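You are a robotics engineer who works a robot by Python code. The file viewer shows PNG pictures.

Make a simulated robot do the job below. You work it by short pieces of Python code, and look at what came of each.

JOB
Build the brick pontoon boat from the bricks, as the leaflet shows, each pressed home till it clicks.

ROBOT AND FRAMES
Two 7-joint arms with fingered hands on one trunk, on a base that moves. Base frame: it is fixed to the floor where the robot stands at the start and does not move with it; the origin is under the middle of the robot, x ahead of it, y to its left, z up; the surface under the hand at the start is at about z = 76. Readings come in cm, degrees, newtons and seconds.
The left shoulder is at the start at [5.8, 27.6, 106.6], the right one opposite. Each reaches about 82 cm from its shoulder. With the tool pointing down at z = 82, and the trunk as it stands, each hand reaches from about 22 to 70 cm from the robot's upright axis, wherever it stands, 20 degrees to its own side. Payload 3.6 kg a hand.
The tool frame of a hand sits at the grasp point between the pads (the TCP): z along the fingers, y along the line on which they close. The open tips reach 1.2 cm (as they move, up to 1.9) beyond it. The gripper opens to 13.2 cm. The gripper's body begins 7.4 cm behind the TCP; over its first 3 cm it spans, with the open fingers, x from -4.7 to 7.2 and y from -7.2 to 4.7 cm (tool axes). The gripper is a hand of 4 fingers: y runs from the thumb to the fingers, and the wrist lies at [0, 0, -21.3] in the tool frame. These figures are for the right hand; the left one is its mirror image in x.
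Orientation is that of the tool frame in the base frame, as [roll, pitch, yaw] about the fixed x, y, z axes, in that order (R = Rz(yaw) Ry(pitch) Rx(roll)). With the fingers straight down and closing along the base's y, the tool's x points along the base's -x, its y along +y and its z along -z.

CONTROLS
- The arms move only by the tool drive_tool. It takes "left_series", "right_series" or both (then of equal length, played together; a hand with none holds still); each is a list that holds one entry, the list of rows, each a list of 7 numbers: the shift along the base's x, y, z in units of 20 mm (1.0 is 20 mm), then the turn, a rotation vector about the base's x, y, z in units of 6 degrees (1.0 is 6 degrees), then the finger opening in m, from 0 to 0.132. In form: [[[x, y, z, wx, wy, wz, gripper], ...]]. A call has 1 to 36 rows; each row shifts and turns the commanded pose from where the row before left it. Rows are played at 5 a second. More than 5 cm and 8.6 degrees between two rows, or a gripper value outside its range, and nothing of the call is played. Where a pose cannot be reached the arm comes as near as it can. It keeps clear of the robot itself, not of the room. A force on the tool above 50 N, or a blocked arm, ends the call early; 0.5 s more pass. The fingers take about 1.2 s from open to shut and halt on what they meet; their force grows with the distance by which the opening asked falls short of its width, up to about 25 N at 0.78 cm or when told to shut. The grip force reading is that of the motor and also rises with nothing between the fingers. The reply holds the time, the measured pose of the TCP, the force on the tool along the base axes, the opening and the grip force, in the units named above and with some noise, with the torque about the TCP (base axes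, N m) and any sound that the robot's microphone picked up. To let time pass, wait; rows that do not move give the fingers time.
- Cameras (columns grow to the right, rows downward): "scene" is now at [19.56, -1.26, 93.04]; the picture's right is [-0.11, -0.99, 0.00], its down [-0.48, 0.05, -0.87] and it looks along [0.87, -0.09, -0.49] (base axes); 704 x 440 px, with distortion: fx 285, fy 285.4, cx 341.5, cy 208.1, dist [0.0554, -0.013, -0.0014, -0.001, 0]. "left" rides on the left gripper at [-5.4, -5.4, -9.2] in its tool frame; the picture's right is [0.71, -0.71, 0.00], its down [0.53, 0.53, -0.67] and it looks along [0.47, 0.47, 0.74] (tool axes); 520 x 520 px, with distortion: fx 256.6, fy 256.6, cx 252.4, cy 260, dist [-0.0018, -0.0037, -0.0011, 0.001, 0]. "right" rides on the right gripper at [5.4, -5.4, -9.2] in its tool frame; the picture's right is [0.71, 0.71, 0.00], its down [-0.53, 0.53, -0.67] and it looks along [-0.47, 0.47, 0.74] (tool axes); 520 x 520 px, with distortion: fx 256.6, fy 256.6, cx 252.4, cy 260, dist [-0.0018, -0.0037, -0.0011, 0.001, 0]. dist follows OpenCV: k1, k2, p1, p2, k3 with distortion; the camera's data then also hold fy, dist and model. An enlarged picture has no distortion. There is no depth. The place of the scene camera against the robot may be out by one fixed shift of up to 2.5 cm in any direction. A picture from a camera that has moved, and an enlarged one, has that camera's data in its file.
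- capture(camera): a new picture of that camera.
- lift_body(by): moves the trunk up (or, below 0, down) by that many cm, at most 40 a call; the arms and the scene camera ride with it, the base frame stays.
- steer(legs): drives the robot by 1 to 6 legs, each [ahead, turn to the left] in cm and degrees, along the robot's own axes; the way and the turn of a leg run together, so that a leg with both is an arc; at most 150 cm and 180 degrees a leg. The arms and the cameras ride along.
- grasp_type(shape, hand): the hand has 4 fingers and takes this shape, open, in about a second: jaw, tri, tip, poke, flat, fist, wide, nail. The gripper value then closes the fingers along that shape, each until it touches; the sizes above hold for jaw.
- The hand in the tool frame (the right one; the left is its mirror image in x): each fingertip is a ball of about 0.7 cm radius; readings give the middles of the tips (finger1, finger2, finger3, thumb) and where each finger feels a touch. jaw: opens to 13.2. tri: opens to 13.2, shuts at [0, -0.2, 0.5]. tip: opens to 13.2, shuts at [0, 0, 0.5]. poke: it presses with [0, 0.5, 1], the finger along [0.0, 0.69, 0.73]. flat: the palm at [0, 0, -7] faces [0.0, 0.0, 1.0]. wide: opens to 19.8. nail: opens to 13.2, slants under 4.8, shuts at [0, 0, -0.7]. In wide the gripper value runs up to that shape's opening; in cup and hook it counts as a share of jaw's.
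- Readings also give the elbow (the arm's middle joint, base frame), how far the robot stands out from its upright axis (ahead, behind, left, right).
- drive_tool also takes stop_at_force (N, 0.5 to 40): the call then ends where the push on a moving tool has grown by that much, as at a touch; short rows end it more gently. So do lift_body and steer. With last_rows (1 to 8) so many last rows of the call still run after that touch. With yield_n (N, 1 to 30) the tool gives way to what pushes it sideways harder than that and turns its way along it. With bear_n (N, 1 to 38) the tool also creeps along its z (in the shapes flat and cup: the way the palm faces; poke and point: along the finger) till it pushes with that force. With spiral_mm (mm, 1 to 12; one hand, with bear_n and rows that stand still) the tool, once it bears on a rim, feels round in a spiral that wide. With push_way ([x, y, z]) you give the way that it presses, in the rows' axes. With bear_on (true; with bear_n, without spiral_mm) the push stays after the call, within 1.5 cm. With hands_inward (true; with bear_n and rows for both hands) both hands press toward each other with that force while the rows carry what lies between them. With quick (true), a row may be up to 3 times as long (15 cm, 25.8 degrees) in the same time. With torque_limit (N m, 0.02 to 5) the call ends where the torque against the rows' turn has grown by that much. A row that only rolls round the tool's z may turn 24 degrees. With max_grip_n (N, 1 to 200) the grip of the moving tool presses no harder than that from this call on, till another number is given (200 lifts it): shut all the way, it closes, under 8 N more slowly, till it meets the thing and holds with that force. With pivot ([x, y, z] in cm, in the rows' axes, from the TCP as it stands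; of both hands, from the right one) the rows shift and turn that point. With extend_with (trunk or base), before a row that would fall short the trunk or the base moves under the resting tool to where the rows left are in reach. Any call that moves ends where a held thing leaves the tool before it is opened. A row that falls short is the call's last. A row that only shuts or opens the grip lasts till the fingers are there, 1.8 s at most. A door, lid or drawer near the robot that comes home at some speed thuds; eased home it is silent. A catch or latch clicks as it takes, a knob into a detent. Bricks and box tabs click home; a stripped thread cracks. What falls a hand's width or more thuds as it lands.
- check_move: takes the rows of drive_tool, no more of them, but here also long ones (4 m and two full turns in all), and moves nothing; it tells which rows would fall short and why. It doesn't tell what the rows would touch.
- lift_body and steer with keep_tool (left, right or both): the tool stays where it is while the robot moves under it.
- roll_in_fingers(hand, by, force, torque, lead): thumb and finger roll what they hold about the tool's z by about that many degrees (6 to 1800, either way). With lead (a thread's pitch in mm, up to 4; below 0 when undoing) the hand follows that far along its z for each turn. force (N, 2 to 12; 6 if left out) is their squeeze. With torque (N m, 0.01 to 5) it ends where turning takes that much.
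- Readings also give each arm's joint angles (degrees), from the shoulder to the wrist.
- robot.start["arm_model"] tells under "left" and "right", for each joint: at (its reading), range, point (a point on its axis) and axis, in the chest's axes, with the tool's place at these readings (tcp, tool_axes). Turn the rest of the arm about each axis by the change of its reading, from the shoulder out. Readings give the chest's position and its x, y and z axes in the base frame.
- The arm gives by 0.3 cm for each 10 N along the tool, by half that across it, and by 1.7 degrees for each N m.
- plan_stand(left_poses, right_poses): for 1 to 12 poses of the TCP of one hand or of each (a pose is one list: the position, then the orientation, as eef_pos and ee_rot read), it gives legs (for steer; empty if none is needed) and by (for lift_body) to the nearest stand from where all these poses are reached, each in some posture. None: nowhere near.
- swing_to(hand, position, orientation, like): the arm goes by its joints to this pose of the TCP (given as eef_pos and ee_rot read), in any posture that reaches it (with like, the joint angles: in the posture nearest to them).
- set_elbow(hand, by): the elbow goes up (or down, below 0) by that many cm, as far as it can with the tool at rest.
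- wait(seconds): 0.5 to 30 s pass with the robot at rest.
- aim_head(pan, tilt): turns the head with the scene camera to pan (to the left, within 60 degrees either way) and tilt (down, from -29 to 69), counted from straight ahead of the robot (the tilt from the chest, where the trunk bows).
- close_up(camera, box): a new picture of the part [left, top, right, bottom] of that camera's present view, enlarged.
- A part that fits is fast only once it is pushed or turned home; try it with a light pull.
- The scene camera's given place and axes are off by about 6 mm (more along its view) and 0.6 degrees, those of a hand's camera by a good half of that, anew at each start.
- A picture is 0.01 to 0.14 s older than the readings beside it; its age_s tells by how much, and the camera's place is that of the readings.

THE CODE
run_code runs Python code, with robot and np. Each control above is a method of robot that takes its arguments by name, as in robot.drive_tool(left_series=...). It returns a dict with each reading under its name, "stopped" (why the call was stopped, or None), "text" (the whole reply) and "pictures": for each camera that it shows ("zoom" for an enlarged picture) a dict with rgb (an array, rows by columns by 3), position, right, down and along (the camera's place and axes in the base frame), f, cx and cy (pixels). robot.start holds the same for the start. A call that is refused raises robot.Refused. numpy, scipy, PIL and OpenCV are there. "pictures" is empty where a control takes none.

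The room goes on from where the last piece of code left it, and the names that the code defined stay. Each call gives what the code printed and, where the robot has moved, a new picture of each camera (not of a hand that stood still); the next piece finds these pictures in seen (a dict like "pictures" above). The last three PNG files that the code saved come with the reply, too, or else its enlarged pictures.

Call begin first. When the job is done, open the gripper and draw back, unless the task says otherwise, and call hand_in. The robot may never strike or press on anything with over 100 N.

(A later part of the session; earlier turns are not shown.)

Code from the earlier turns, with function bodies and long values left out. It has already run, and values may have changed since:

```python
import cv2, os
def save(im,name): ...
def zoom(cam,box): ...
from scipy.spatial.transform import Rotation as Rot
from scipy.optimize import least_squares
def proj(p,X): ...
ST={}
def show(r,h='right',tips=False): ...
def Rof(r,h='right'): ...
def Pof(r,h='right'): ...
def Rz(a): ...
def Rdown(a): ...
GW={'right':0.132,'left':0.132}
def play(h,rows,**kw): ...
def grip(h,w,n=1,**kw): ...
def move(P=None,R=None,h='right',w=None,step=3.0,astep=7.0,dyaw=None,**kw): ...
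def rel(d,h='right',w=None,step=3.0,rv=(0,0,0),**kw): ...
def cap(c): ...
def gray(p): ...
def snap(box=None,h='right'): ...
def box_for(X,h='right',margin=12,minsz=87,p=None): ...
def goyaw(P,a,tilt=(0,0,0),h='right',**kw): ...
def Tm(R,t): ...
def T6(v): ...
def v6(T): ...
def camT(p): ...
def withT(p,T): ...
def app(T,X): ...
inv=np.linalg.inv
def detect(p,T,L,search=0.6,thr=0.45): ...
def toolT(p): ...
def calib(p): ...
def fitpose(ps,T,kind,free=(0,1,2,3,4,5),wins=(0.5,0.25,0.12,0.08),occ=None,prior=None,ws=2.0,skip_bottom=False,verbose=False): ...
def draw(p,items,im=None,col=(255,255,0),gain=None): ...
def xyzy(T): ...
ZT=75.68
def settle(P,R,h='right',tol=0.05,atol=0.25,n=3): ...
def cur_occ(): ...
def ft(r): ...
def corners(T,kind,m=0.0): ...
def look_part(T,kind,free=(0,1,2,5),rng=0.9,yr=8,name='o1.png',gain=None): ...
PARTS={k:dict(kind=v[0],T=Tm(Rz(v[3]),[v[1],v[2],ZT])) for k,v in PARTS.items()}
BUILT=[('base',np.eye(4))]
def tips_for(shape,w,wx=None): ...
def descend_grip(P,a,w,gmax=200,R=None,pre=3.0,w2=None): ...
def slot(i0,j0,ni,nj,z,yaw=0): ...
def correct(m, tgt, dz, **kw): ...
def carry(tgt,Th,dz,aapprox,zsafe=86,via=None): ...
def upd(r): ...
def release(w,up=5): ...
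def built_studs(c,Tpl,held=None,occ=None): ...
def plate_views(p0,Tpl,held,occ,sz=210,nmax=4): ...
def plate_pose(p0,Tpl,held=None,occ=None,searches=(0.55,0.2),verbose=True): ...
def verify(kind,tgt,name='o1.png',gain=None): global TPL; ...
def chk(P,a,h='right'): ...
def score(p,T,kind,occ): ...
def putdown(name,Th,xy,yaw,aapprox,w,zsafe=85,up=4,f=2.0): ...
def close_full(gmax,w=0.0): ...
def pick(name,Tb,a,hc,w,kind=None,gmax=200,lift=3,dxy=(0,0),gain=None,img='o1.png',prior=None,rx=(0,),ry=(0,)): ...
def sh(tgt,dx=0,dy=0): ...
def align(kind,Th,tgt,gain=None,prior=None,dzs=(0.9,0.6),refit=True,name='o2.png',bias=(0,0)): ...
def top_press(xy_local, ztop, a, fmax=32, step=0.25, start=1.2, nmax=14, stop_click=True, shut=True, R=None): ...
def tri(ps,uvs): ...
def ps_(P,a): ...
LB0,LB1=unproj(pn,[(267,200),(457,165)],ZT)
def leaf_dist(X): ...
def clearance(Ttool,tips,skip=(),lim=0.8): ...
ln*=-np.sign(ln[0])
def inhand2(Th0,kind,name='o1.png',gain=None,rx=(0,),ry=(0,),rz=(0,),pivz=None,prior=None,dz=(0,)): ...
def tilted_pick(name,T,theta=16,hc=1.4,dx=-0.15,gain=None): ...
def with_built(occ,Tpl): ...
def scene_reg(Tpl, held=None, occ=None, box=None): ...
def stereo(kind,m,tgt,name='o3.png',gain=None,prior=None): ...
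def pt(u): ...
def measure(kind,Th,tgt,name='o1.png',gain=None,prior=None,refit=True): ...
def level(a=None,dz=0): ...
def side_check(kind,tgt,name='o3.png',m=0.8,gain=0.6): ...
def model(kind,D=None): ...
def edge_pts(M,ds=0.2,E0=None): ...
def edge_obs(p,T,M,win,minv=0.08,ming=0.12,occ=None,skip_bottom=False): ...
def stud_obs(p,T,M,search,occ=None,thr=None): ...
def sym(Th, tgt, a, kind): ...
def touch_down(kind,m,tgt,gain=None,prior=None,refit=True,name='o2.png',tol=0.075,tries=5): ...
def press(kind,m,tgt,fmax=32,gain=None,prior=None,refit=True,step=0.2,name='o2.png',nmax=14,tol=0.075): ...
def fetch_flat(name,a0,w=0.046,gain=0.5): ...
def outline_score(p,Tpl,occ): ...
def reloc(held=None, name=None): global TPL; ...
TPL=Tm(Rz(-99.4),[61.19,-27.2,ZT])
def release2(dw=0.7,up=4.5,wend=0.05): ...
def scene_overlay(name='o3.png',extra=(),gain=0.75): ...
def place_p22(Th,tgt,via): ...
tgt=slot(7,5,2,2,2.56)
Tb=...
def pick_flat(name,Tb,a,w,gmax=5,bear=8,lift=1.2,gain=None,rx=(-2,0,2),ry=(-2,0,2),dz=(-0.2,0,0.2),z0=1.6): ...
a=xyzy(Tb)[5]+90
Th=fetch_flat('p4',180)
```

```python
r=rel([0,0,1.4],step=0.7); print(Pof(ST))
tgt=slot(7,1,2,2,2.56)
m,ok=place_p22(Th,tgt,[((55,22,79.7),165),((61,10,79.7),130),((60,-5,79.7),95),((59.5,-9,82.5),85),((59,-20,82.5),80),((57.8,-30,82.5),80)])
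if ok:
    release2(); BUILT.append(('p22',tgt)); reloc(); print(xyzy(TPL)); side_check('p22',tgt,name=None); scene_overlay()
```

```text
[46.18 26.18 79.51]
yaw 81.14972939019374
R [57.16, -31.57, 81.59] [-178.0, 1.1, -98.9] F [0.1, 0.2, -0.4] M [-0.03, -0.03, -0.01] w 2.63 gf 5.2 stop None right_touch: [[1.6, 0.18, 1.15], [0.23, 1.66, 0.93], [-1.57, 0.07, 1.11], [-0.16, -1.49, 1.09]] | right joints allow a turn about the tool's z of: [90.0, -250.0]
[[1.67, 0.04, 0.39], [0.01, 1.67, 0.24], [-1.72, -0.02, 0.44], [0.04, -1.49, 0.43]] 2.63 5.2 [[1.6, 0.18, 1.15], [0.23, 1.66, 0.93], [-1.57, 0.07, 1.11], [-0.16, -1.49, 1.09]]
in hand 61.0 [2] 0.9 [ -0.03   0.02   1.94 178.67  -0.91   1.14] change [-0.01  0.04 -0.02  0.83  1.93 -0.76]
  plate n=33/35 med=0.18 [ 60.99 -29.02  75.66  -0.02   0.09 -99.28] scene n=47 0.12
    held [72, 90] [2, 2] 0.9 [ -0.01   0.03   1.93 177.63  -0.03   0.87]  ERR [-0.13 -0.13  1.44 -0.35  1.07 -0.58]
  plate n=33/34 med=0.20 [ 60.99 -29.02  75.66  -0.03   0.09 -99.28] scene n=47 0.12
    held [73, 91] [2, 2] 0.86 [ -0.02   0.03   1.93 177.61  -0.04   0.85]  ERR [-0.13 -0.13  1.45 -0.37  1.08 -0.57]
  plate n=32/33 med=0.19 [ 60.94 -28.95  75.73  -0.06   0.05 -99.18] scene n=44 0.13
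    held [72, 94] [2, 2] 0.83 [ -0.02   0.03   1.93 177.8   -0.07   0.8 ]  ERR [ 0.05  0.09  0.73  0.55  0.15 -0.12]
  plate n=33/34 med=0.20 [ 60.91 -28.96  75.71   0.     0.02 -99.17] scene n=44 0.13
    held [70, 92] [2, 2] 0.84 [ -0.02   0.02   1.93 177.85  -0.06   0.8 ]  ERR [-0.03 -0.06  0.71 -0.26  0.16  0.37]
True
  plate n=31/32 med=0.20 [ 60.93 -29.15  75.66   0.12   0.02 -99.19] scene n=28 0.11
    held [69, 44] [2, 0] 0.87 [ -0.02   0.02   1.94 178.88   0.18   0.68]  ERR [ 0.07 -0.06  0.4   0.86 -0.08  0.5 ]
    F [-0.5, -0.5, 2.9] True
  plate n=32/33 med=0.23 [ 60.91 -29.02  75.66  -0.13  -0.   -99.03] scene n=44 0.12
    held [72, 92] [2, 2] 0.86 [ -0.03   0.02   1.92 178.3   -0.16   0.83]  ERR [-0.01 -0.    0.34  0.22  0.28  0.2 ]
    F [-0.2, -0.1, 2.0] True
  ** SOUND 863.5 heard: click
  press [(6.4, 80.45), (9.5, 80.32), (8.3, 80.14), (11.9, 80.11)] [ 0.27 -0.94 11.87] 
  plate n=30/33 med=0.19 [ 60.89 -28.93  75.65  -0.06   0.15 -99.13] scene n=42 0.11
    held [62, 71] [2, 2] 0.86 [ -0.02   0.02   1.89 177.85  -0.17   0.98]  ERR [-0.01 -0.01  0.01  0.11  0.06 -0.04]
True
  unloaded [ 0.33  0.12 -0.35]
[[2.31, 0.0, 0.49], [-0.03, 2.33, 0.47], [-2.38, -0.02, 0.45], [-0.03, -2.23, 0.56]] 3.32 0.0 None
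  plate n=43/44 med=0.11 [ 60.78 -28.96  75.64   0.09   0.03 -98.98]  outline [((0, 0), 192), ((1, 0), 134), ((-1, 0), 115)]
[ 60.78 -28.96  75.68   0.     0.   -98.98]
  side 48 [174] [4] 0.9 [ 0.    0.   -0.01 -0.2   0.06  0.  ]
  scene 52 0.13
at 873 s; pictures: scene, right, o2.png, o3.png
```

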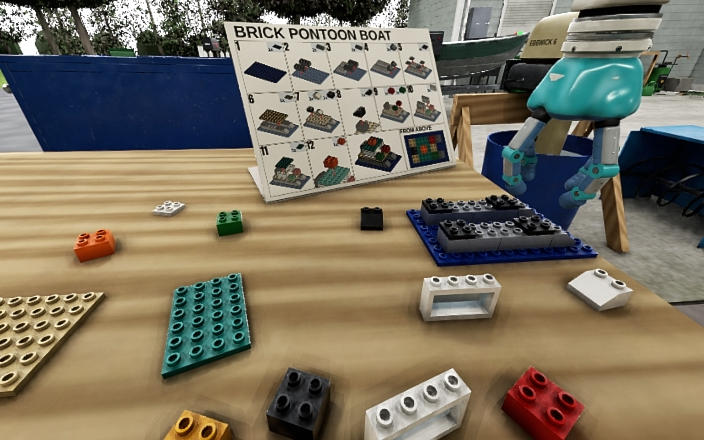

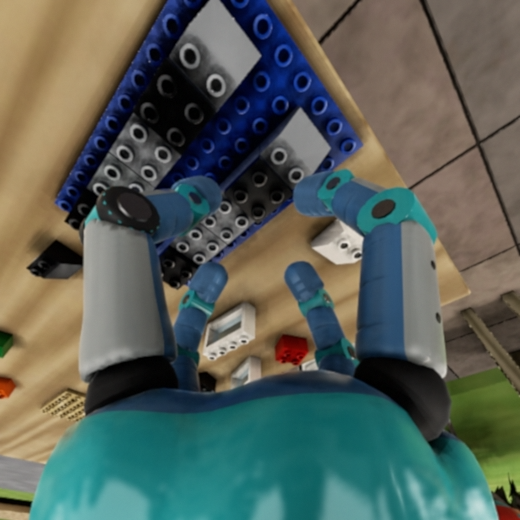

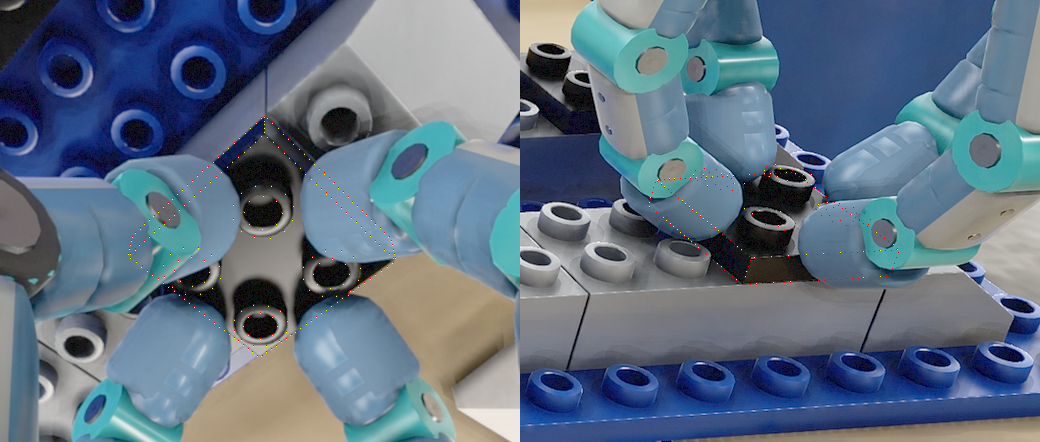

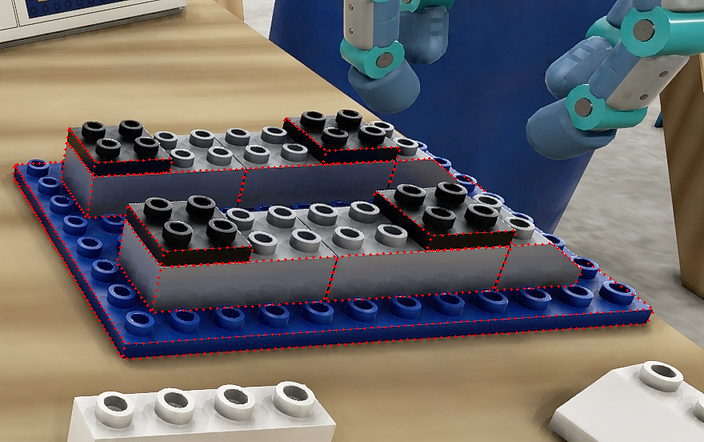

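```python
CIRC=False; THR=0.45
Tb=PARTS['tan']['T']; a=xyzy(Tb)[5]+90
r=rel([0,0,1.5]); r=goyaw([58,5,86],140,w=0.132); r=goyaw([Tb[0,3],Tb[1,3],84],a); show(r,tips=True)
Tb,p=look_part(Tb,'tan',name='o1.png',rng=0.7,yr=3); PARTS['tan']['T']=Tb
print(clearance(Tm(Rdown(xyzy(Tb)[5]+90),np.r_[Tb[:2,3],ZT+1.55]),tips_for('jaw',13.2)))
```

```text
R [56.82, 23.44, 83.86] [-179.7, -0.2, -9.9] F [0.6, 0.3, 0.5] M [0.0, -0.01, -0.03] w 13.2 gf 0.1 stop None right joints allow a turn about the tool's z of: [160.0, -180.0]
   tips [[7.3, 0.02, 0.52], [0.02, 7.37, 0.5], [-7.28, 0.04, 0.64], [0.01, -7.38, 0.63]] q [79.2, 15.0, -64.7, 66.8, -106.0, 91.7, 15.5]
tan {'ne': [191], 'ns': [48], 'med': 0.048, 'inl': 0.89}
[56.47 23.68 75.68  0.    0.   79.71]
{'tan': 0.26, 'table': 0.3}
at 879 s; pictures: scene, right, o1.png
```

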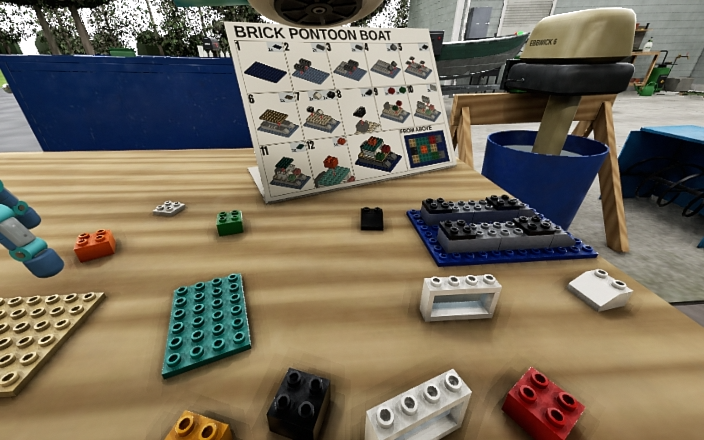

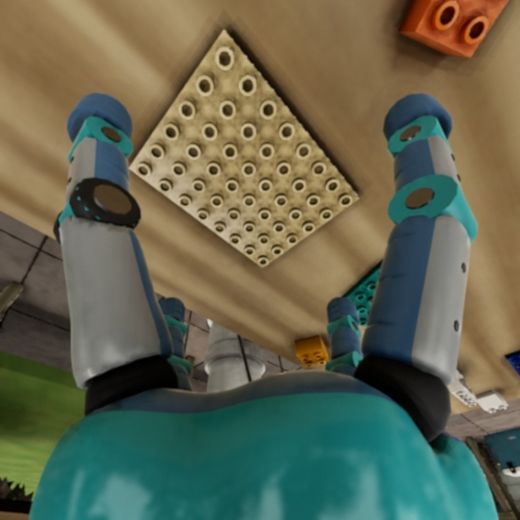

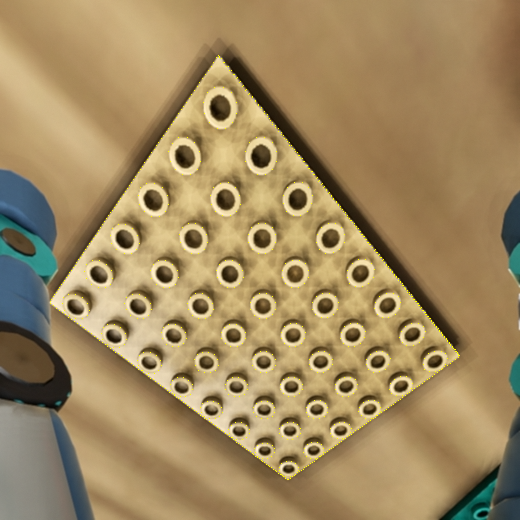

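```python
a=xyzy(Tb)[5]
r=goyaw([Tb[0,3],Tb[1,3],80],a); r=settle([Tb[0,3],Tb[1,3],79.2],Rdown(a))
for k in range(3):
    Tb,p=look_part(Tb,'tan',name=None,rng=0.6,yr=2); d=inv(toolT(p))@Tb; print('in tool',xyzy(d))
    if np.hypot(d[0,3],d[1,3])<0.08: break
    r=move([Tb[0,3],Tb[1,3],79.2],Rdown(xyzy(Tb)[5]))
r=rel([0,0,-2.4],step=0.15,stop_at_force=2.5); show(r); ft(r)
p=calib(snap()); T,info=fitpose([p],Tb,'tan',free=(0,1,2,5),wins=(0.2,0.12),occ=cur_occ(),skip_bottom=True); print('in tool',xyzy(inv(toolT(p))@T))
```

```text
tan {'ne': [143], 'ns': [46], 'med': 0.045, 'inl': 0.9}
[56.62 23.65 75.63  0.    0.   79.66]
in tool [  0.05  -0.17   3.48 179.5    0.2  179.74]
tan {'ne': [149], 'ns': [46], 'med': 0.037, 'inl': 0.89}
[56.54 23.74 75.75  0.    0.   79.78]
in tool [  -0.03    0.03    3.58 -179.9    -0.2  -179.78]
R [56.69, 23.65, 77.1] [-179.9, 0.2, -100.0] F [-0.6, 1.0, 2.6] M [-0.03, 0.02, 0.0] w 13.21 gf 0.1 stop stopped in row 16 (right hand): the force on the tool changed by as much as was asked; the commanded pose now lies on the row's line, as far along as the tool got right_touch: [[7.27, 0.06, 1.13], [-0.01, 7.34, 1.08], [-7.26, 0.02, 1.23], [0.01, -7.39, 1.06]] | right joints allow a turn about the tool's z of: [90.0, -270.0] | stopped in row 16 (right hand): the force on the tool changed by as much as was asked; the commanded pose now lies on the row's line, as far along as the tool got
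[[7.3, 0.02, 0.52], [0.02, 7.37, 0.5], [-7.29, 0.03, 0.48], [0.0, -7.33, 0.49]] 13.21 0.1 [[7.27, 0.06, 1.13], [-0.01, 7.34, 1.08], [-7.26, 0.02, 1.23], [0.01, -7.39, 1.06]]
in tool [  -0.08    0.01    1.42 -179.9    -0.1  -179.79]
at 890 s; pictures: scene, right, 1787_zoom.png, 1791_zoom.png
```

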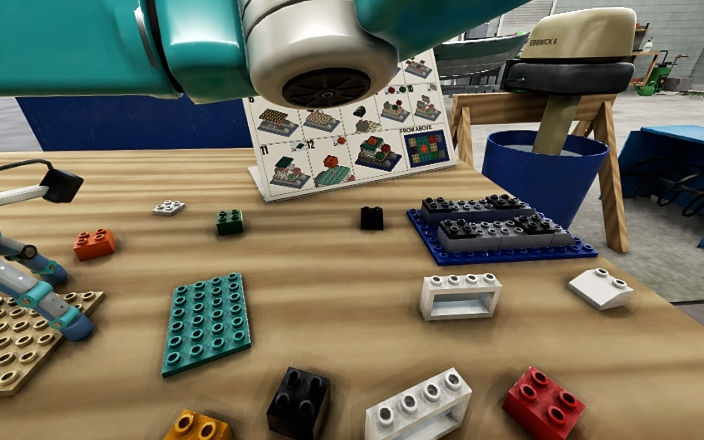

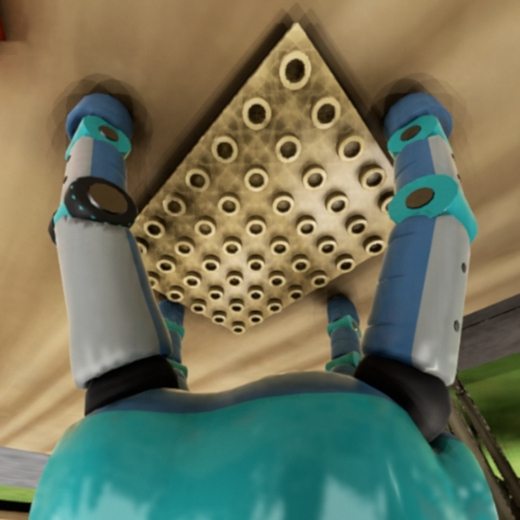

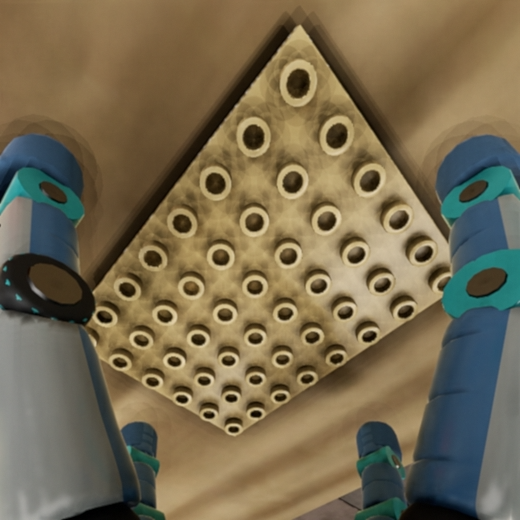

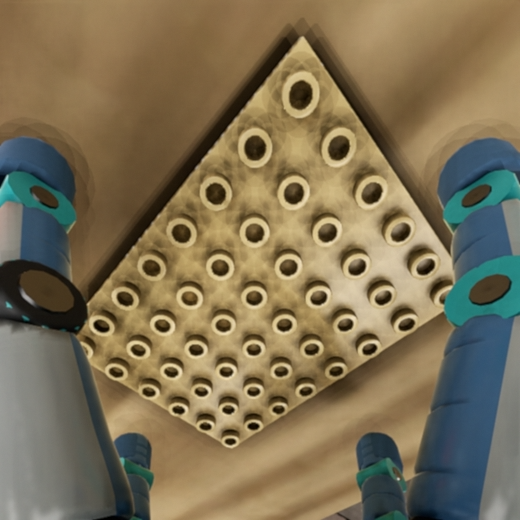

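```python
r=play('right',[[0,0,0,0,0,0,0.0]]*20,max_grip_n=7,bear_n=6); print(r['right_eef_pos'],r.get('right_mean force')); ft(r)
for k in range(4):
    t=r.get('right_touch') or [None]*4
    if r['right_finger_force']>5 and abs(r['right_fingertips'][1][1])<5.6: break
    r=play('right',[[0,0,0,0,0,0,0.0]]*8); ft(r)
Th0=inv(toolT(p))@T
r=rel([0,0,1.4],step=0.35); r=upd(robot.wait(seconds=1.0)); ft(r); print(r['right_mean force'])
Th=inhand2(Th0,'tan',dz=(-0.4,-0.2,0))
r=rel([0,3,0],step=3,rv=(0,0,7)); r=rel([0,-3,0],step=3,rv=(0,0,-7)); r=upd(robot.wait(seconds=5)); ft(r)
Th=inhand2(Th,'tan',dz=(-0.2,0))
```

```text
[56.61, 23.64, 77.22] [-0.5, -0.02, 6.45]
[[6.73, 0.04, 0.58], [0.01, 5.0, 0.55], [-6.84, 0.03, 0.55], [-0.06, -5.69, 0.63]] 11.09 7.1 [[6.43, 0.02, 0.65], [0.08, 4.97, 0.85], [-6.35, 0.06, 0.71], [0.26, -6.12, 1.38]]
[[5.64, -0.03, 0.62], [0.05, 4.17, 0.46], [-5.53, -0.01, 0.61], [0.03, -4.64, 0.59]] 9.11 7.1 [[5.88, 0.3, 1.18], [0.04, 4.2, 1.27], [-5.79, 0.16, 1.3], None]
[0.76, 0.99, 2.48]
in hand 264.5 [37] 0.9 [  -0.02   -0.02    2.46 -179.92   -0.2  -179.73] change [-0.06 -0.03 -1.03 -0.02  0.1  -0.06]
[[5.62, 0.12, 0.5], [0.05, 4.17, 0.46], [-5.53, -0.01, 0.61], [0.01, -4.02, 0.56]] 7.86 7.1 [[5.84, 0.06, 1.21], [0.02, 4.23, 1.2], [-5.83, 0.06, 1.25], [0.14, -4.2, 1.24]]
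in hand 265.2 [37] 0.91 [   0.      0.      2.4   179.82   -0.23 -179.57] change [-0.02  0.02  0.06 -0.27  0.03 -0.16]
at 906 s; pictures: scene, right, o1.png
```

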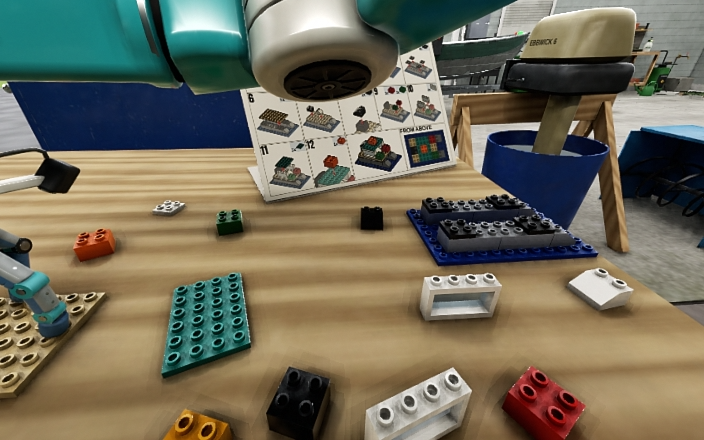

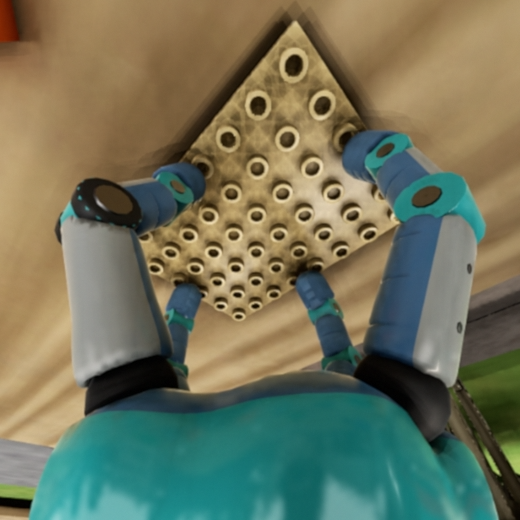

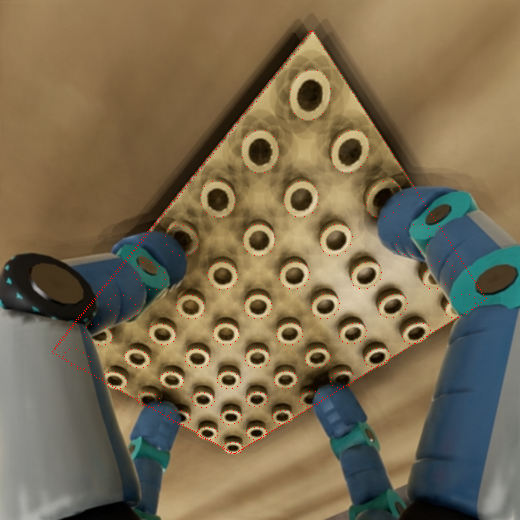

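```python
r=rel([0,0,2.5],step=0.5,w=0.09); r=grip('right',0.132,n=2)
r=upd(robot.grasp_type(shape='tip',hand='right'))
def centre_on(name,da,z=79.2,tol=0.08):
    Tb=PARTS[name]['T']; kind=PARTS[name]['kind']; a=xyzy(Tb)[5]+da
    r=goyaw([Tb[0,3],Tb[1,3],max(Pof(ST)[2],z+1)],a); r=settle([Tb[0,3],Tb[1,3],z],Rdown(a),tol=0.15,n=2)
    for k in range(4):
        Tb,p=look_part(Tb,kind,name=None,rng=0.7,yr=3); d=inv(toolT(p))@Tb; print('in tool',xyzy(d))
        if np.hypot(d[0,3],d[1,3])<tol and abs(abs(xyzy(d)[5])%90-45)>44.2: break
        r=move([Tb[0,3],Tb[1,3],z],Rdown(xyzy(Tb)[5]+da))
    PARTS[name]['T']=Tb; return Tb
Tb=centre_on('tan',90)
r=rel([0,0,-2.4],step=0.15,stop_at_force=2.5); show(r); ft(r)
p=calib(snap()); T,info=fitpose([p],Tb,'tan',free=(0,1,2,5),wins=(0.2,0.12),occ=cur_occ(),skip_bottom=True); Th0=inv(toolT(p))@T; print('in tool',xyzy(Th0))
save(draw(p,[(T,'tan')]),'o1.png')
if Th0[2,3]<1.6:
    r=play('right',[[0,0,0,0,0,0,0.0]]*8,max_grip_n=12,bear_n=5); print(r['right_eef_pos'],r.get('right_mean force')); ft(r)
    r=upd(robot.wait(seconds=1.5)); print(r['right_eef_pos'],r.get('right_mean force')); ft(r)
    for k in range(4):
        r=rel([0,0,0.25]); ft(r)
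    r=upd(robot.wait(seconds=1.0)); print(r['right_mean force'])
    Th=inhand2(Th0,'tan',dz=(-0.6,-0.3,0))
```

```text
tan {'ne': [151], 'ns': [47], 'med': 0.033, 'inl': 0.88}
[56.55 23.54 75.71  0.    0.   79.34]
in tool [  0.1    0.13   3.54 180.    -0.1  -89.64]
tan {'ne': [149], 'ns': [47], 'med': 0.053, 'inl': 0.87}
[56.43 23.56 75.72  0.    0.   79.33]
in tool [  0.05  -0.02   3.49 179.8    0.1  -90.13]
R [56.36, 23.53, 77.12] [179.9, 0.2, -10.9] F [-0.5, -0.4, 1.6] M [-0.05, 0.02, -0.04] w 12.99 gf 0.1 stop stopped in row 16 (right hand): the force on the tool changed by as much as was asked; the commanded pose now lies on the row's line, as far along as the tool got right_touch: [-, [0.01, 7.29, 1.09], -, [0.07, -7.25, 1.09]] | right joints allow a turn about the tool's z of: [180.0, -180.0] | stopped in row 16 (right hand): the force on the tool changed by as much as was asked; the commanded pose now lies on the row's line, as far along as the tool got
[[9.59, -0.03, -1.04], [0.0, 7.31, 0.48], [-9.4, 0.04, -0.7], [0.03, -7.32, 0.42]] 12.99 0.1 [None, [0.01, 7.29, 1.09], None, [0.07, -7.25, 1.09]]
in tool [  0.16  -0.04   1.4  179.8    0.1  -90.12]
[56.54, 23.52, 77.17] [-0.49, 0.53, 5.37]
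[[7.57, 0.02, 0.43], [-0.02, 6.73, 0.57], [-7.58, 0.06, 0.4], [-0.01, -6.8, 0.67]] 12.36 11.8 [None, [0.02, 6.64, 0.72], None, [-0.05, -6.47, 0.69]]
[56.54, 23.52, 77.17] [-0.5, 0.38, 4.58]
[[7.57, 0.02, 0.43], [-0.02, 6.73, 0.57], [-7.58, 0.06, 0.4], [-0.01, -6.8, 0.67]] 12.36 12.0 [None, [-0.07, 6.59, 0.65], None, [0.0, -6.45, 0.73]]
[[7.57, 0.02, 0.43], [-0.02, 6.73, 0.57], [-7.58, 0.06, 0.4], [-0.01, -6.8, 0.67]] 12.36 11.5 [None, [-0.06, 6.53, 0.55], None, [0.05, -6.42, 0.63]]
[[7.57, 0.02, 0.43], [-0.04, 6.84, 0.62], [-7.58, 0.06, 0.4], [-0.01, -6.8, 0.67]] 12.36 11.7 [None, [-0.04, 6.4, 0.49], None, [0.02, -6.41, 0.61]]
[[7.57, 0.02, 0.43], [-0.04, 6.84, 0.62], [-7.58, 0.06, 0.4], [-0.01, -6.8, 0.67]] 12.36 12.0 [None, [-0.04, 6.45, 0.49], None, [0.01, -6.39, 0.57]]
[[7.57, 0.02, 0.43], [-0.04, 6.84, 0.62], [-7.58, 0.06, 0.4], [-0.01, -6.8, 0.67]] 12.36 11.6 [None, [-0.08, 6.39, 0.45], None, [0.03, -6.43, 0.67]]
[-0.1, 0.01, -0.42]
in hand 308.6 [45] 0.88 [   0.15    0.02    1.45 -179.28   -0.07  -90.03] change [-0.06  0.01 -0.05  0.92  0.17 -0.09]
at 927 s; pictures: scene, right, o1.png
```

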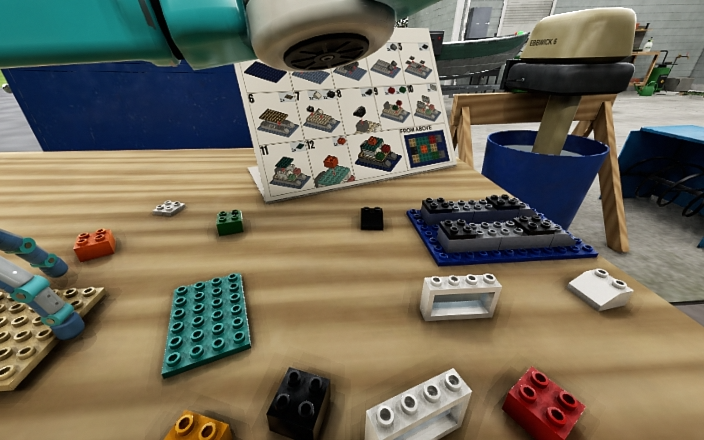

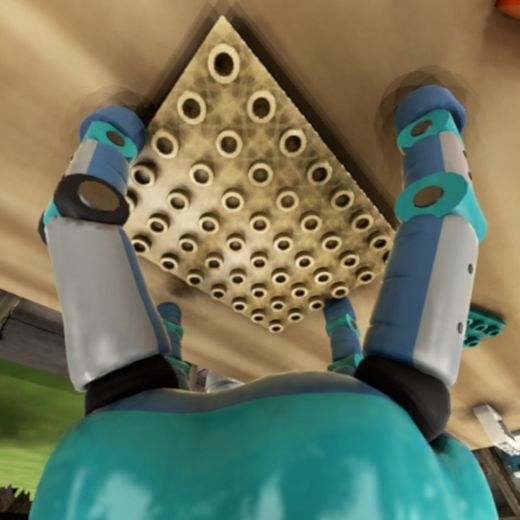

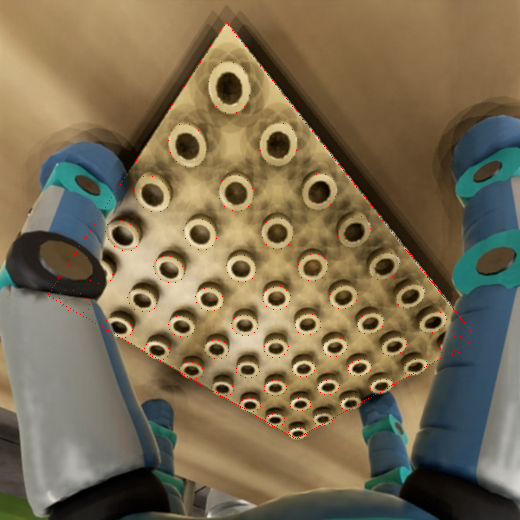

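```python
PARTS['tan']['used']=True
r=rel([0,0,1.0],step=0.5); r=rel([2,0,0],step=2); r=rel([-2,0,0],step=2); r=upd(robot.wait(seconds=4)); ft(r)
Th2=inhand2(Th,'tan',name=None)
if abs(Th2[2,3]-Th[2,3])<0.08:
    Th=Th2; tgt=slot(1,1,8,6,3.2); Th=sym(Th,tgt,170,'tan')
    r=goyaw([59,12,80.5],170,step=1.5); r=goyaw([61,2,83.0],170,step=1.5); r=goyaw([61,-12,83.0],170,step=1.5); ft(r)
    Th=inhand2(Th,'tan',name=None)
    r=goyaw([61,-27,83.0],170,step=1.5)
    carry(tgt,Th,1.6,170,zsafe=83.0); ft(ST['last'])
    m=measure('tan',Th,tgt,name='o2.png')
```

```text
[[7.57, 0.02, 0.43], [-0.04, 6.84, 0.62], [-7.58, 0.06, 0.4], [-0.01, -6.8, 0.67]] 12.36 12.0 [None, [-0.02, 6.37, 0.47], None, [0.03, -6.38, 0.63]]
in hand 300.1 [45] 0.88 [   0.15    0.02    1.46 -179.19   -0.07  -90.01] change [-0.    0.   -0.    0.08 -0.   -0.02]
[[7.57, 0.02, 0.43], [-0.04, 6.84, 0.62], [-7.58, 0.06, 0.4], [-0.01, -6.8, 0.67]] 12.36 11.9 [None, [-0.04, 6.36, 0.5], None, [-0.02, -6.42, 0.6]]
in hand 308.0 [45] 0.88 [  0.15   0.02   1.47 179.     0.11  89.99] change [-0.    0.01 -0.01 -0.19 -0.04 -0.  ]
yaw 171.00995437258987
R [60.81, -27.42, 81.9] [179.9, -1.0, -9.2] F [0.6, 0.4, -0.2] M [0.04, 0.01, -0.02] w 12.36 gf 12.5 stop None right_touch: [-, [0.0, 6.38, 0.5], -, [-0.01, -6.35, 0.64]] | right joints allow a turn about the tool's z of: [180.0, -160.0]
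[[7.57, 0.02, 0.43], [-0.04, 6.84, 0.62], [-7.58, 0.06, 0.4], [-0.01, -6.8, 0.67]] 12.36 12.5 [None, [0.0, 6.38, 0.5], None, [-0.01, -6.35, 0.64]]
  plate n=11/11 med=0.07 [ 60.75 -29.03  75.71  -0.53   0.15 -98.97] scene n=24 0.11
    held [114, 180] [45, 36] 0.64 [  0.18   0.01   1.4  178.13  -0.09  89.96]  ERR [ 0.02 -0.02  1.62 -0.33 -0.16 -0.19]
at 946 s; pictures: scene, right, o2.png
```

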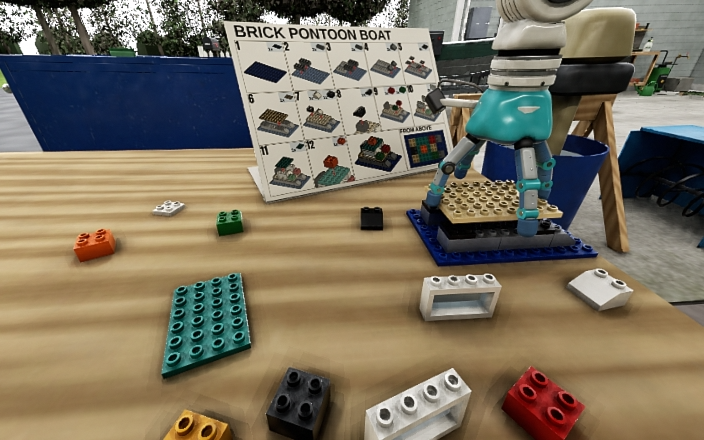

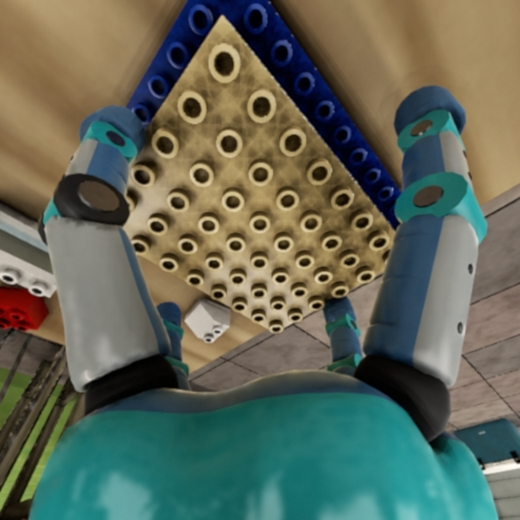

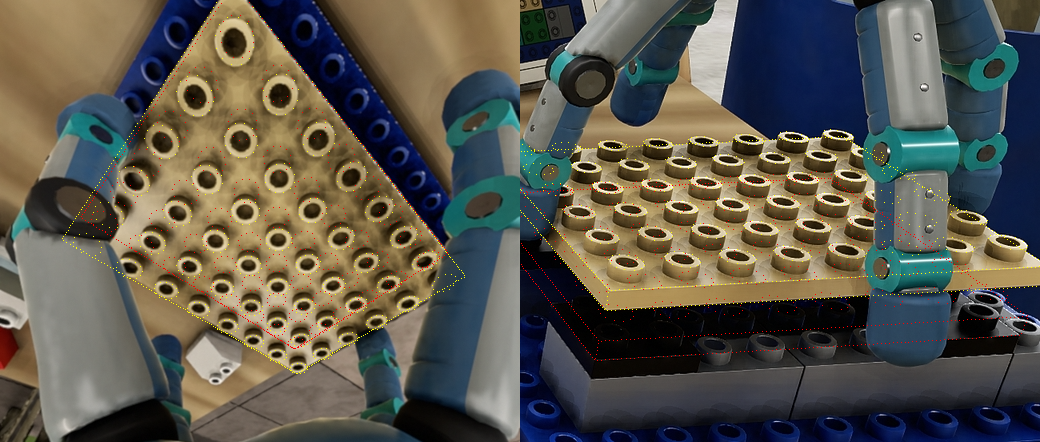

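```python
def plate_pose(p0,Tpl,held=None,occ=None,searches=(0.55,0.2),verbose=True):
    V=plate_views(p0,Tpl,held,occ); T0=Tpl.copy(); T=T0; v=np.zeros(6)
    for s in searches:
        ob=[detect(p,T,L,s,0.45) for p,L in V]
        f=lambda v:np.concatenate([((proj(p,app(T0@T6(v),L[i]))-u)*500/p['f']).ravel() for (p,L),(i,u) in zip(V,ob) if len(i)]+[v/[3,3,1,0.15,0.15,10]*0.2])
        sol=least_squares(f,v,loss='soft_l1',f_scale=0.3 if s<0.3 else 1.0); v=sol.x; T=T0@T6(v)
    e=np.abs(sol.fun[:-6]); n=sum(len(i) for i,u in ob)
    if verbose: print('  plate n=%d/%d med=%.2f'%(n,sum(len(L) for p,L in V),np.median(e)),xyzy(T),end='')
    return T,n,np.median(e)
def separate(kind,m,tgt):
    o2=with_built(cur_occ(),m['Tpl'])
    for p,nm in zip(m['ps'],('hand','scene')):
        T,info=fitpose([p],m['T'],kind,wins=(0.15,0.1,0.08),occ=o2); print('   ',nm,info['inl'],v6(inv(m['Tpl']@tgt)@T).round(2))
m=measure('tan',Th,tgt,name=None); separate('tan',m,tgt)
correct(m,tgt,0.7,stop_at_force=3); m=measure('tan',m['Th'],tgt,name='o2.png'); separate('tan',m,tgt)
```

```text
plate n=11/11 med=0.10 [ 60.77 -29.02  75.68  -0.09   0.17 -98.87] scene n=26 0.10
    held [112, 181] [45, 36] 0.84 [  0.16   0.01   1.44 178.51  -0.12  90.01]  ERR [ 0.02 -0.    1.62 -0.3  -0.15 -0.25]
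    hand 0.85 [ 0.02 -0.01  1.59 -0.15 -0.34 -0.25]
    scene 0.89 [ 0.08  0.08  1.58 -0.33 -0.26 -0.22]
  plate n=11/11 med=0.15 [ 60.89 -28.97  75.75  -0.12   0.21 -98.95] scene n=20 0.08
    held [108, 183] [45, 36] 0.83 [  0.16   0.01   1.43 178.47  -0.18  90.01]  ERR [-0.05 -0.07  0.69 -0.01  0.17  0.05]
    hand 0.87 [-0.04 -0.08  0.65  0.17 -0.08  0.04]
    scene 0.9 [ 0.02  0.01  0.65 -0.01  0.07  0.05]
at 948 s; pictures: scene, right, o2.png
```

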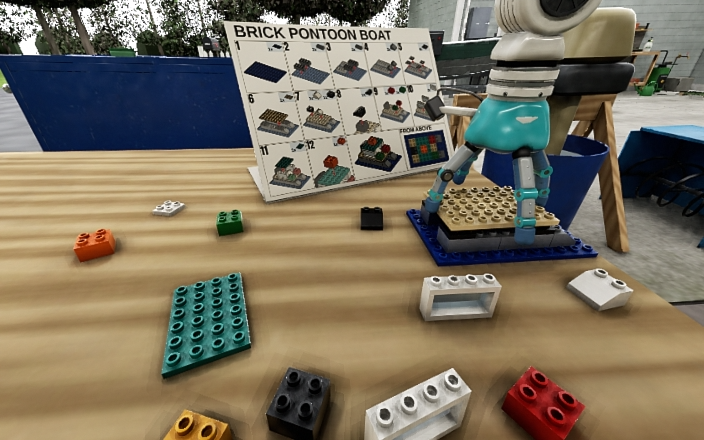

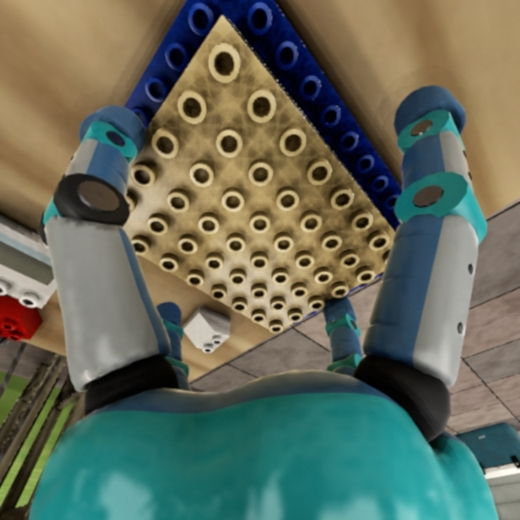

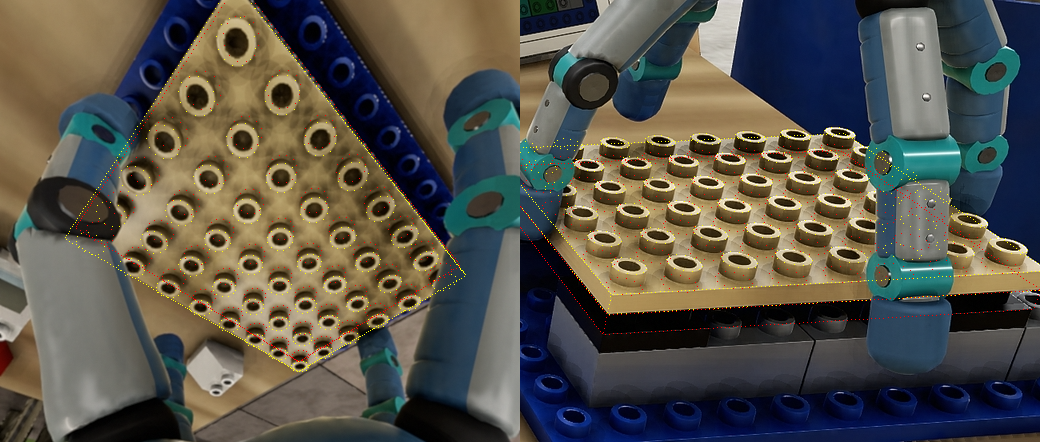

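```python
m,ok=align('tan',m['Th'],tgt,dzs=(0.6,)); print(ok)
m,ok=touch_down('tan',m,tgt); print(ok); separate('tan',m,tgt); ft(ST['last'])
```

```text
plate n=11/11 med=0.14 [ 60.89 -28.96  75.74  -0.1    0.21 -98.95] scene n=20 0.09
    held [103, 184] [45, 36] 0.84 [  0.16   0.01   1.43 178.47  -0.18  90.01]  ERR [-0.05 -0.07  0.69 -0.03  0.17  0.05]
  plate n=11/11 med=0.12 [ 60.8  -29.12  75.65  -0.14   0.12 -98.94] scene n=20 0.06
    held [112, 184] [45, 36] 0.85 [  0.16   0.01   1.43 178.47  -0.1   90.02]  ERR [0.03 0.06 0.61 0.01 0.18 0.03]
True
  plate n=10/11 med=0.11 [ 60.86 -29.13  75.7   -0.12   0.11 -98.94] scene n=19 0.07
    held [113, 183] [45, 36] 0.86 [  0.15   0.01   1.34 178.47  -0.13  90.03]  ERR [-0.02 -0.01  0.38 -0.01  0.22  0.02]
    F [0.2, 0.9, 1.7] True
True
    hand 0.86 [-0.02 -0.02  0.35  0.13  0.08 -0.01]
    scene 0.89 [ 0.04  0.07  0.34 -0.05  0.1   0.03]
[[7.57, 0.02, 0.43], [-0.04, 6.84, 0.62], [-7.58, 0.06, 0.4], [-0.03, -6.68, 0.63]] 12.35 12.4 [None, [0.08, 6.47, 0.5], None, [0.03, -6.35, 0.52]]
at 952 s; pictures: scene, right, o2.png
```

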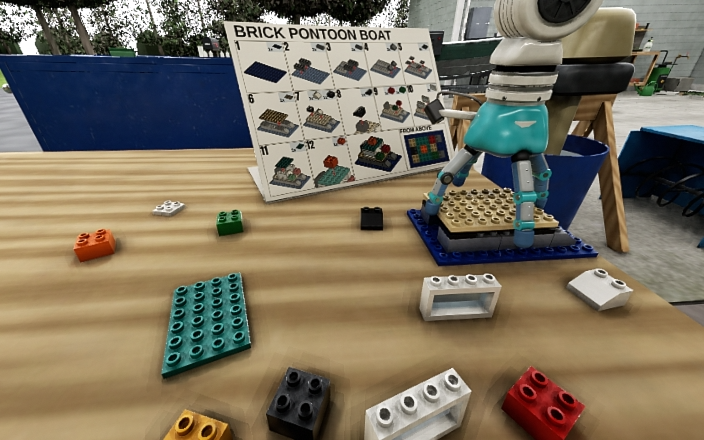

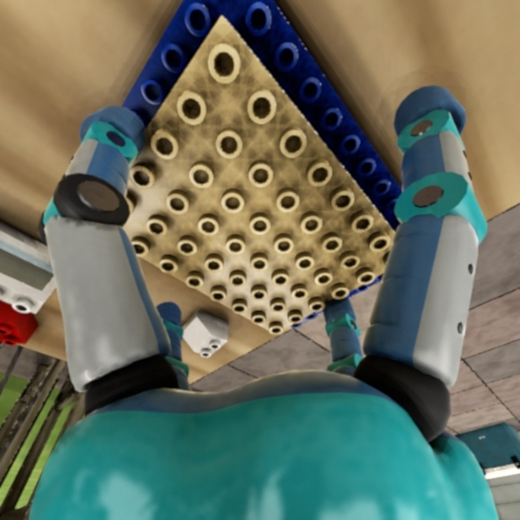

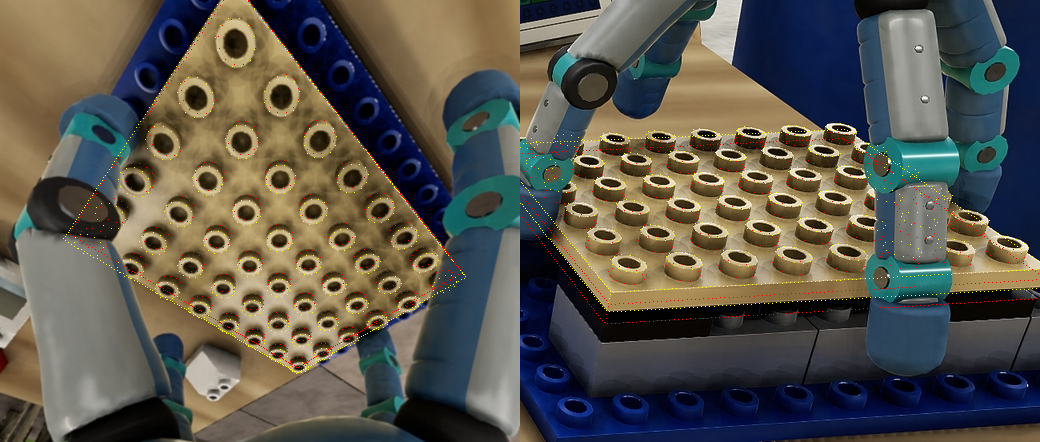

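```python
r=grip('right',0.132,n=4); ft(r); r=rel([0,0,1.5],step=0.3,stop_at_force=3); show(r); r=rel([0,0,3],step=1.5)
r=upd(robot.grasp_type(shape='jaw',hand='right')); GW['right']=0.132
def verify(kind,tgt,name='o1.png',gain=None,pl=True):
    global TPL
    occ=cur_occ(); pw=calib(snap())
    Tpl,n,me=plate_pose(pw,TPL,(kind,TPL@tgt),occ)
    pz=zoom('right',box_for(corners(Tpl@tgt,kind,1.0),p=pw)); gray(pz); pz=withT(pz,camT(pw)); ps=[pz]
    p,n2,me2=scene_reg(Tpl,(kind,Tpl@tgt),occ)
    if n2>=10 and me2<0.3:
        q=withT(cap('scene'),camT(p)); p2=zoom('scene',box_for(corners(Tpl@tgt,kind,1.0),'scene',margin=2,p=q)); gray(p2); ps.append(withT(p2,camT(p)))
    T,info=fitpose(ps,Tpl@tgt,kind,wins=(0.4,0.25,0.12,0.08),occ=with_built(occ,Tpl))
    e=v6(inv(Tpl@tgt)@T); M=model(kind); cz=app(inv(Tpl@tgt)@T,[[x,y,0] for x in(-M['a'],M['a']) for y in(-M['b'],M['b'])])[:,2]
    print('\n    verify',n2,info['ns'],info['inl'],e.round(2),'corner gaps',cz.round(2))
    if n>=10: TPL=Tm(Rz(xyzy(Tpl)[5]),[Tpl[0,3],Tpl[1,3],ZT])
    if name: save(draw(ps[-1],[(Tpl@tgt,kind)],gain=gain or 0.7,col=(255,0,0)),name)
    return e
e=verify('tan',tgt,name=None)
if np.hypot(e[0],e[1])<0.1:
    ok=top_press(tgt[:2,3],3.2+0.64+0.41,125,fmax=42,step=0.2,nmax=18,start=1.3); print(ok)
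    r=rel([0,0,2.5],w=0.075); e=verify('tan',tgt)
```

```text
[[9.64, 0.03, -0.88], [0.06, 7.31, 0.59], [-9.57, 0.02, -0.94], [-0.03, -7.3, 0.59]] 13.16 0.1 None
R [61.01, -27.51, 82.15] [-179.8, -1.4, -8.9] F [0.3, -0.9, 0.2] M [-0.01, 0.01, -0.03] w 13.16 gf 0.0 stop None right joints allow a turn about the tool's z of: [180.0, -160.0]
  plate n=13/17 med=0.10 [ 60.85 -29.11  75.67  -0.07   0.14 -99.02]
    verify 19 [47, 45] 0.89 [-0.02 -0.01  0.38 -0.06  0.19  0.04] corner gaps [0.4  0.39 0.36 0.35]
  touch at 1.97 [-0.1, 1.8, 1.8] True
  ** SOUND 978.4 heard: click
  press [(6.2, 1.95), (8.9, 1.93), (13.3, 1.85), (15.7, 1.84), (20.4, 1.82), (24.9, 1.8), (29.8, 1.9), (34.7, 1.88), (39.1, 1.86), (38.1, 1.38)] [-1.66 -1.79 38.09] 
[[0.41, -0.03, 0.61], [-0.02, 0.47, 0.56], [-0.44, 0.04, 0.58], [0.01, -0.53, 0.51]] 0.0 25.1 None
True
  plate n=14/16 med=0.08 [ 60.74 -29.12  75.66   0.02   0.05 -98.89]
    verify 19 [26, 48] 0.91 [-0.01 -0.    0.01 -0.16  0.09  0.03] corner gaps [ 0.03  0.01  0.01 -0.01]
at 981 s; pictures: scene, right, o1.png
```

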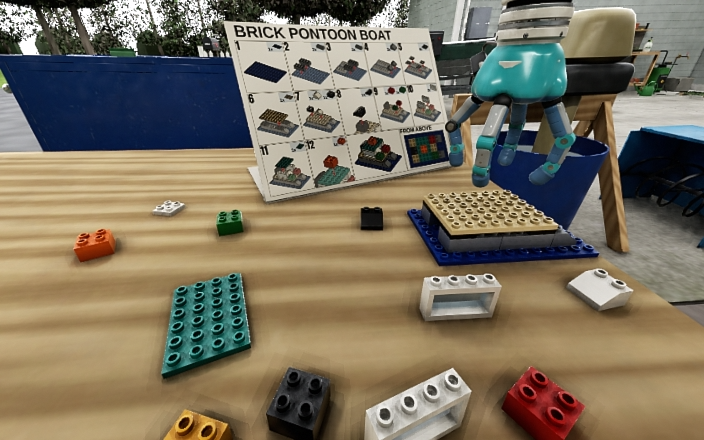

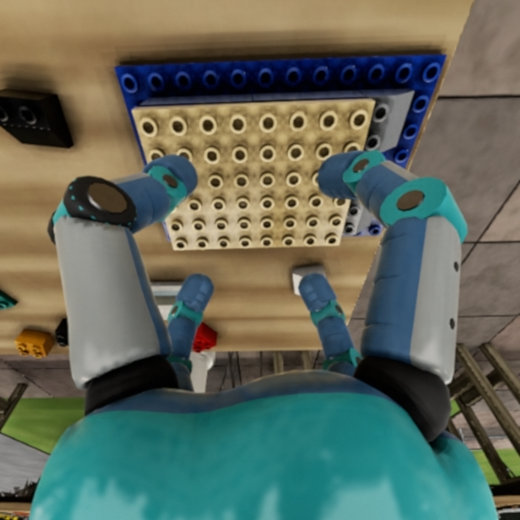

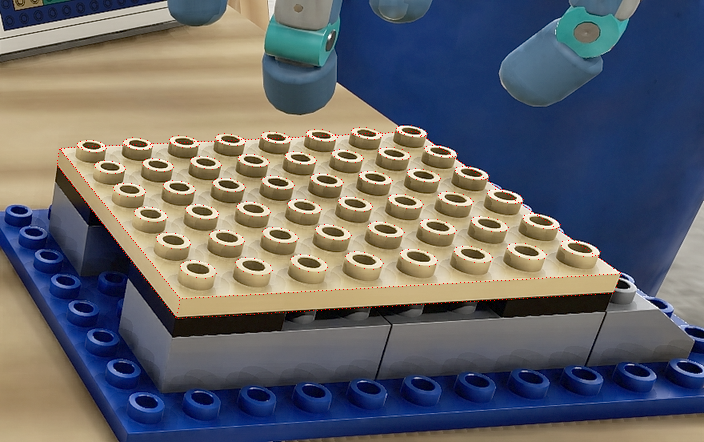

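```python
BUILT.append(('tan',tgt))
r=goyaw([62,-14,90],220,w=0.132)
a=305; d=Rdown(a)@np.array([-0.707,0.707,0]); ax=np.cross([0,0,-1],d); R=Rot.from_rotvec(ax*32,degrees=True).as_matrix()@Rdown(a)
P=np.array([73,-14,91.]); print(clearance(Tm(R,P),tips_for('jaw',13.2)), leaf_dist(app(Tm(R,P),tips_for('jaw',13.2))))
r=goyaw([64,-14,91],a); r=goyaw(P,a,tilt=ax*32); show(r)
p=calib(snap())
# rectify on the leaflet's plane
U=(LB1-LB0)/np.linalg.norm(LB1-LB0); W=np.cross(ln,U); W*=np.sign(W[2])
def leaf_view(p,ur,wr,s=40):
    us=np.arange(ur[0],ur[1],1/s); ws=np.arange(wr[1],wr[0],-1/s); X=LB0+us[None,:,None]*U+ws[:,None,None]*W
    uv=proj(p,X).astype(np.float32); return cv2.remap(p['rgb'],uv[...,0],uv[...,1],cv2.INTER_CUBIC)
def leaf_zoom(ur,wr,s=60):
    X=[LB0+u*U+w*W for u in ur for w in wr]; pz=zoom('right',box_for(X,margin=3,p=p)); pz=withT(pz,camT(p)); return leaf_view(pz,ur,wr,s)
save(leaf_view(p,(0,43),(0,31),20),'o1.png')
```

```text
{} [14.749 10.332 13.497 17.913]
R [72.92, -14.09, 90.87] [156.2, 22.0, 120.1] F [0.3, -0.1, -0.5] M [-0.01, -0.02, -0.03] w 13.2 gf 0.1 stop None right joints allow a turn about the tool's z of: [320.0, -50.0]
at 989 s; pictures: scene, right, o1.png
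```

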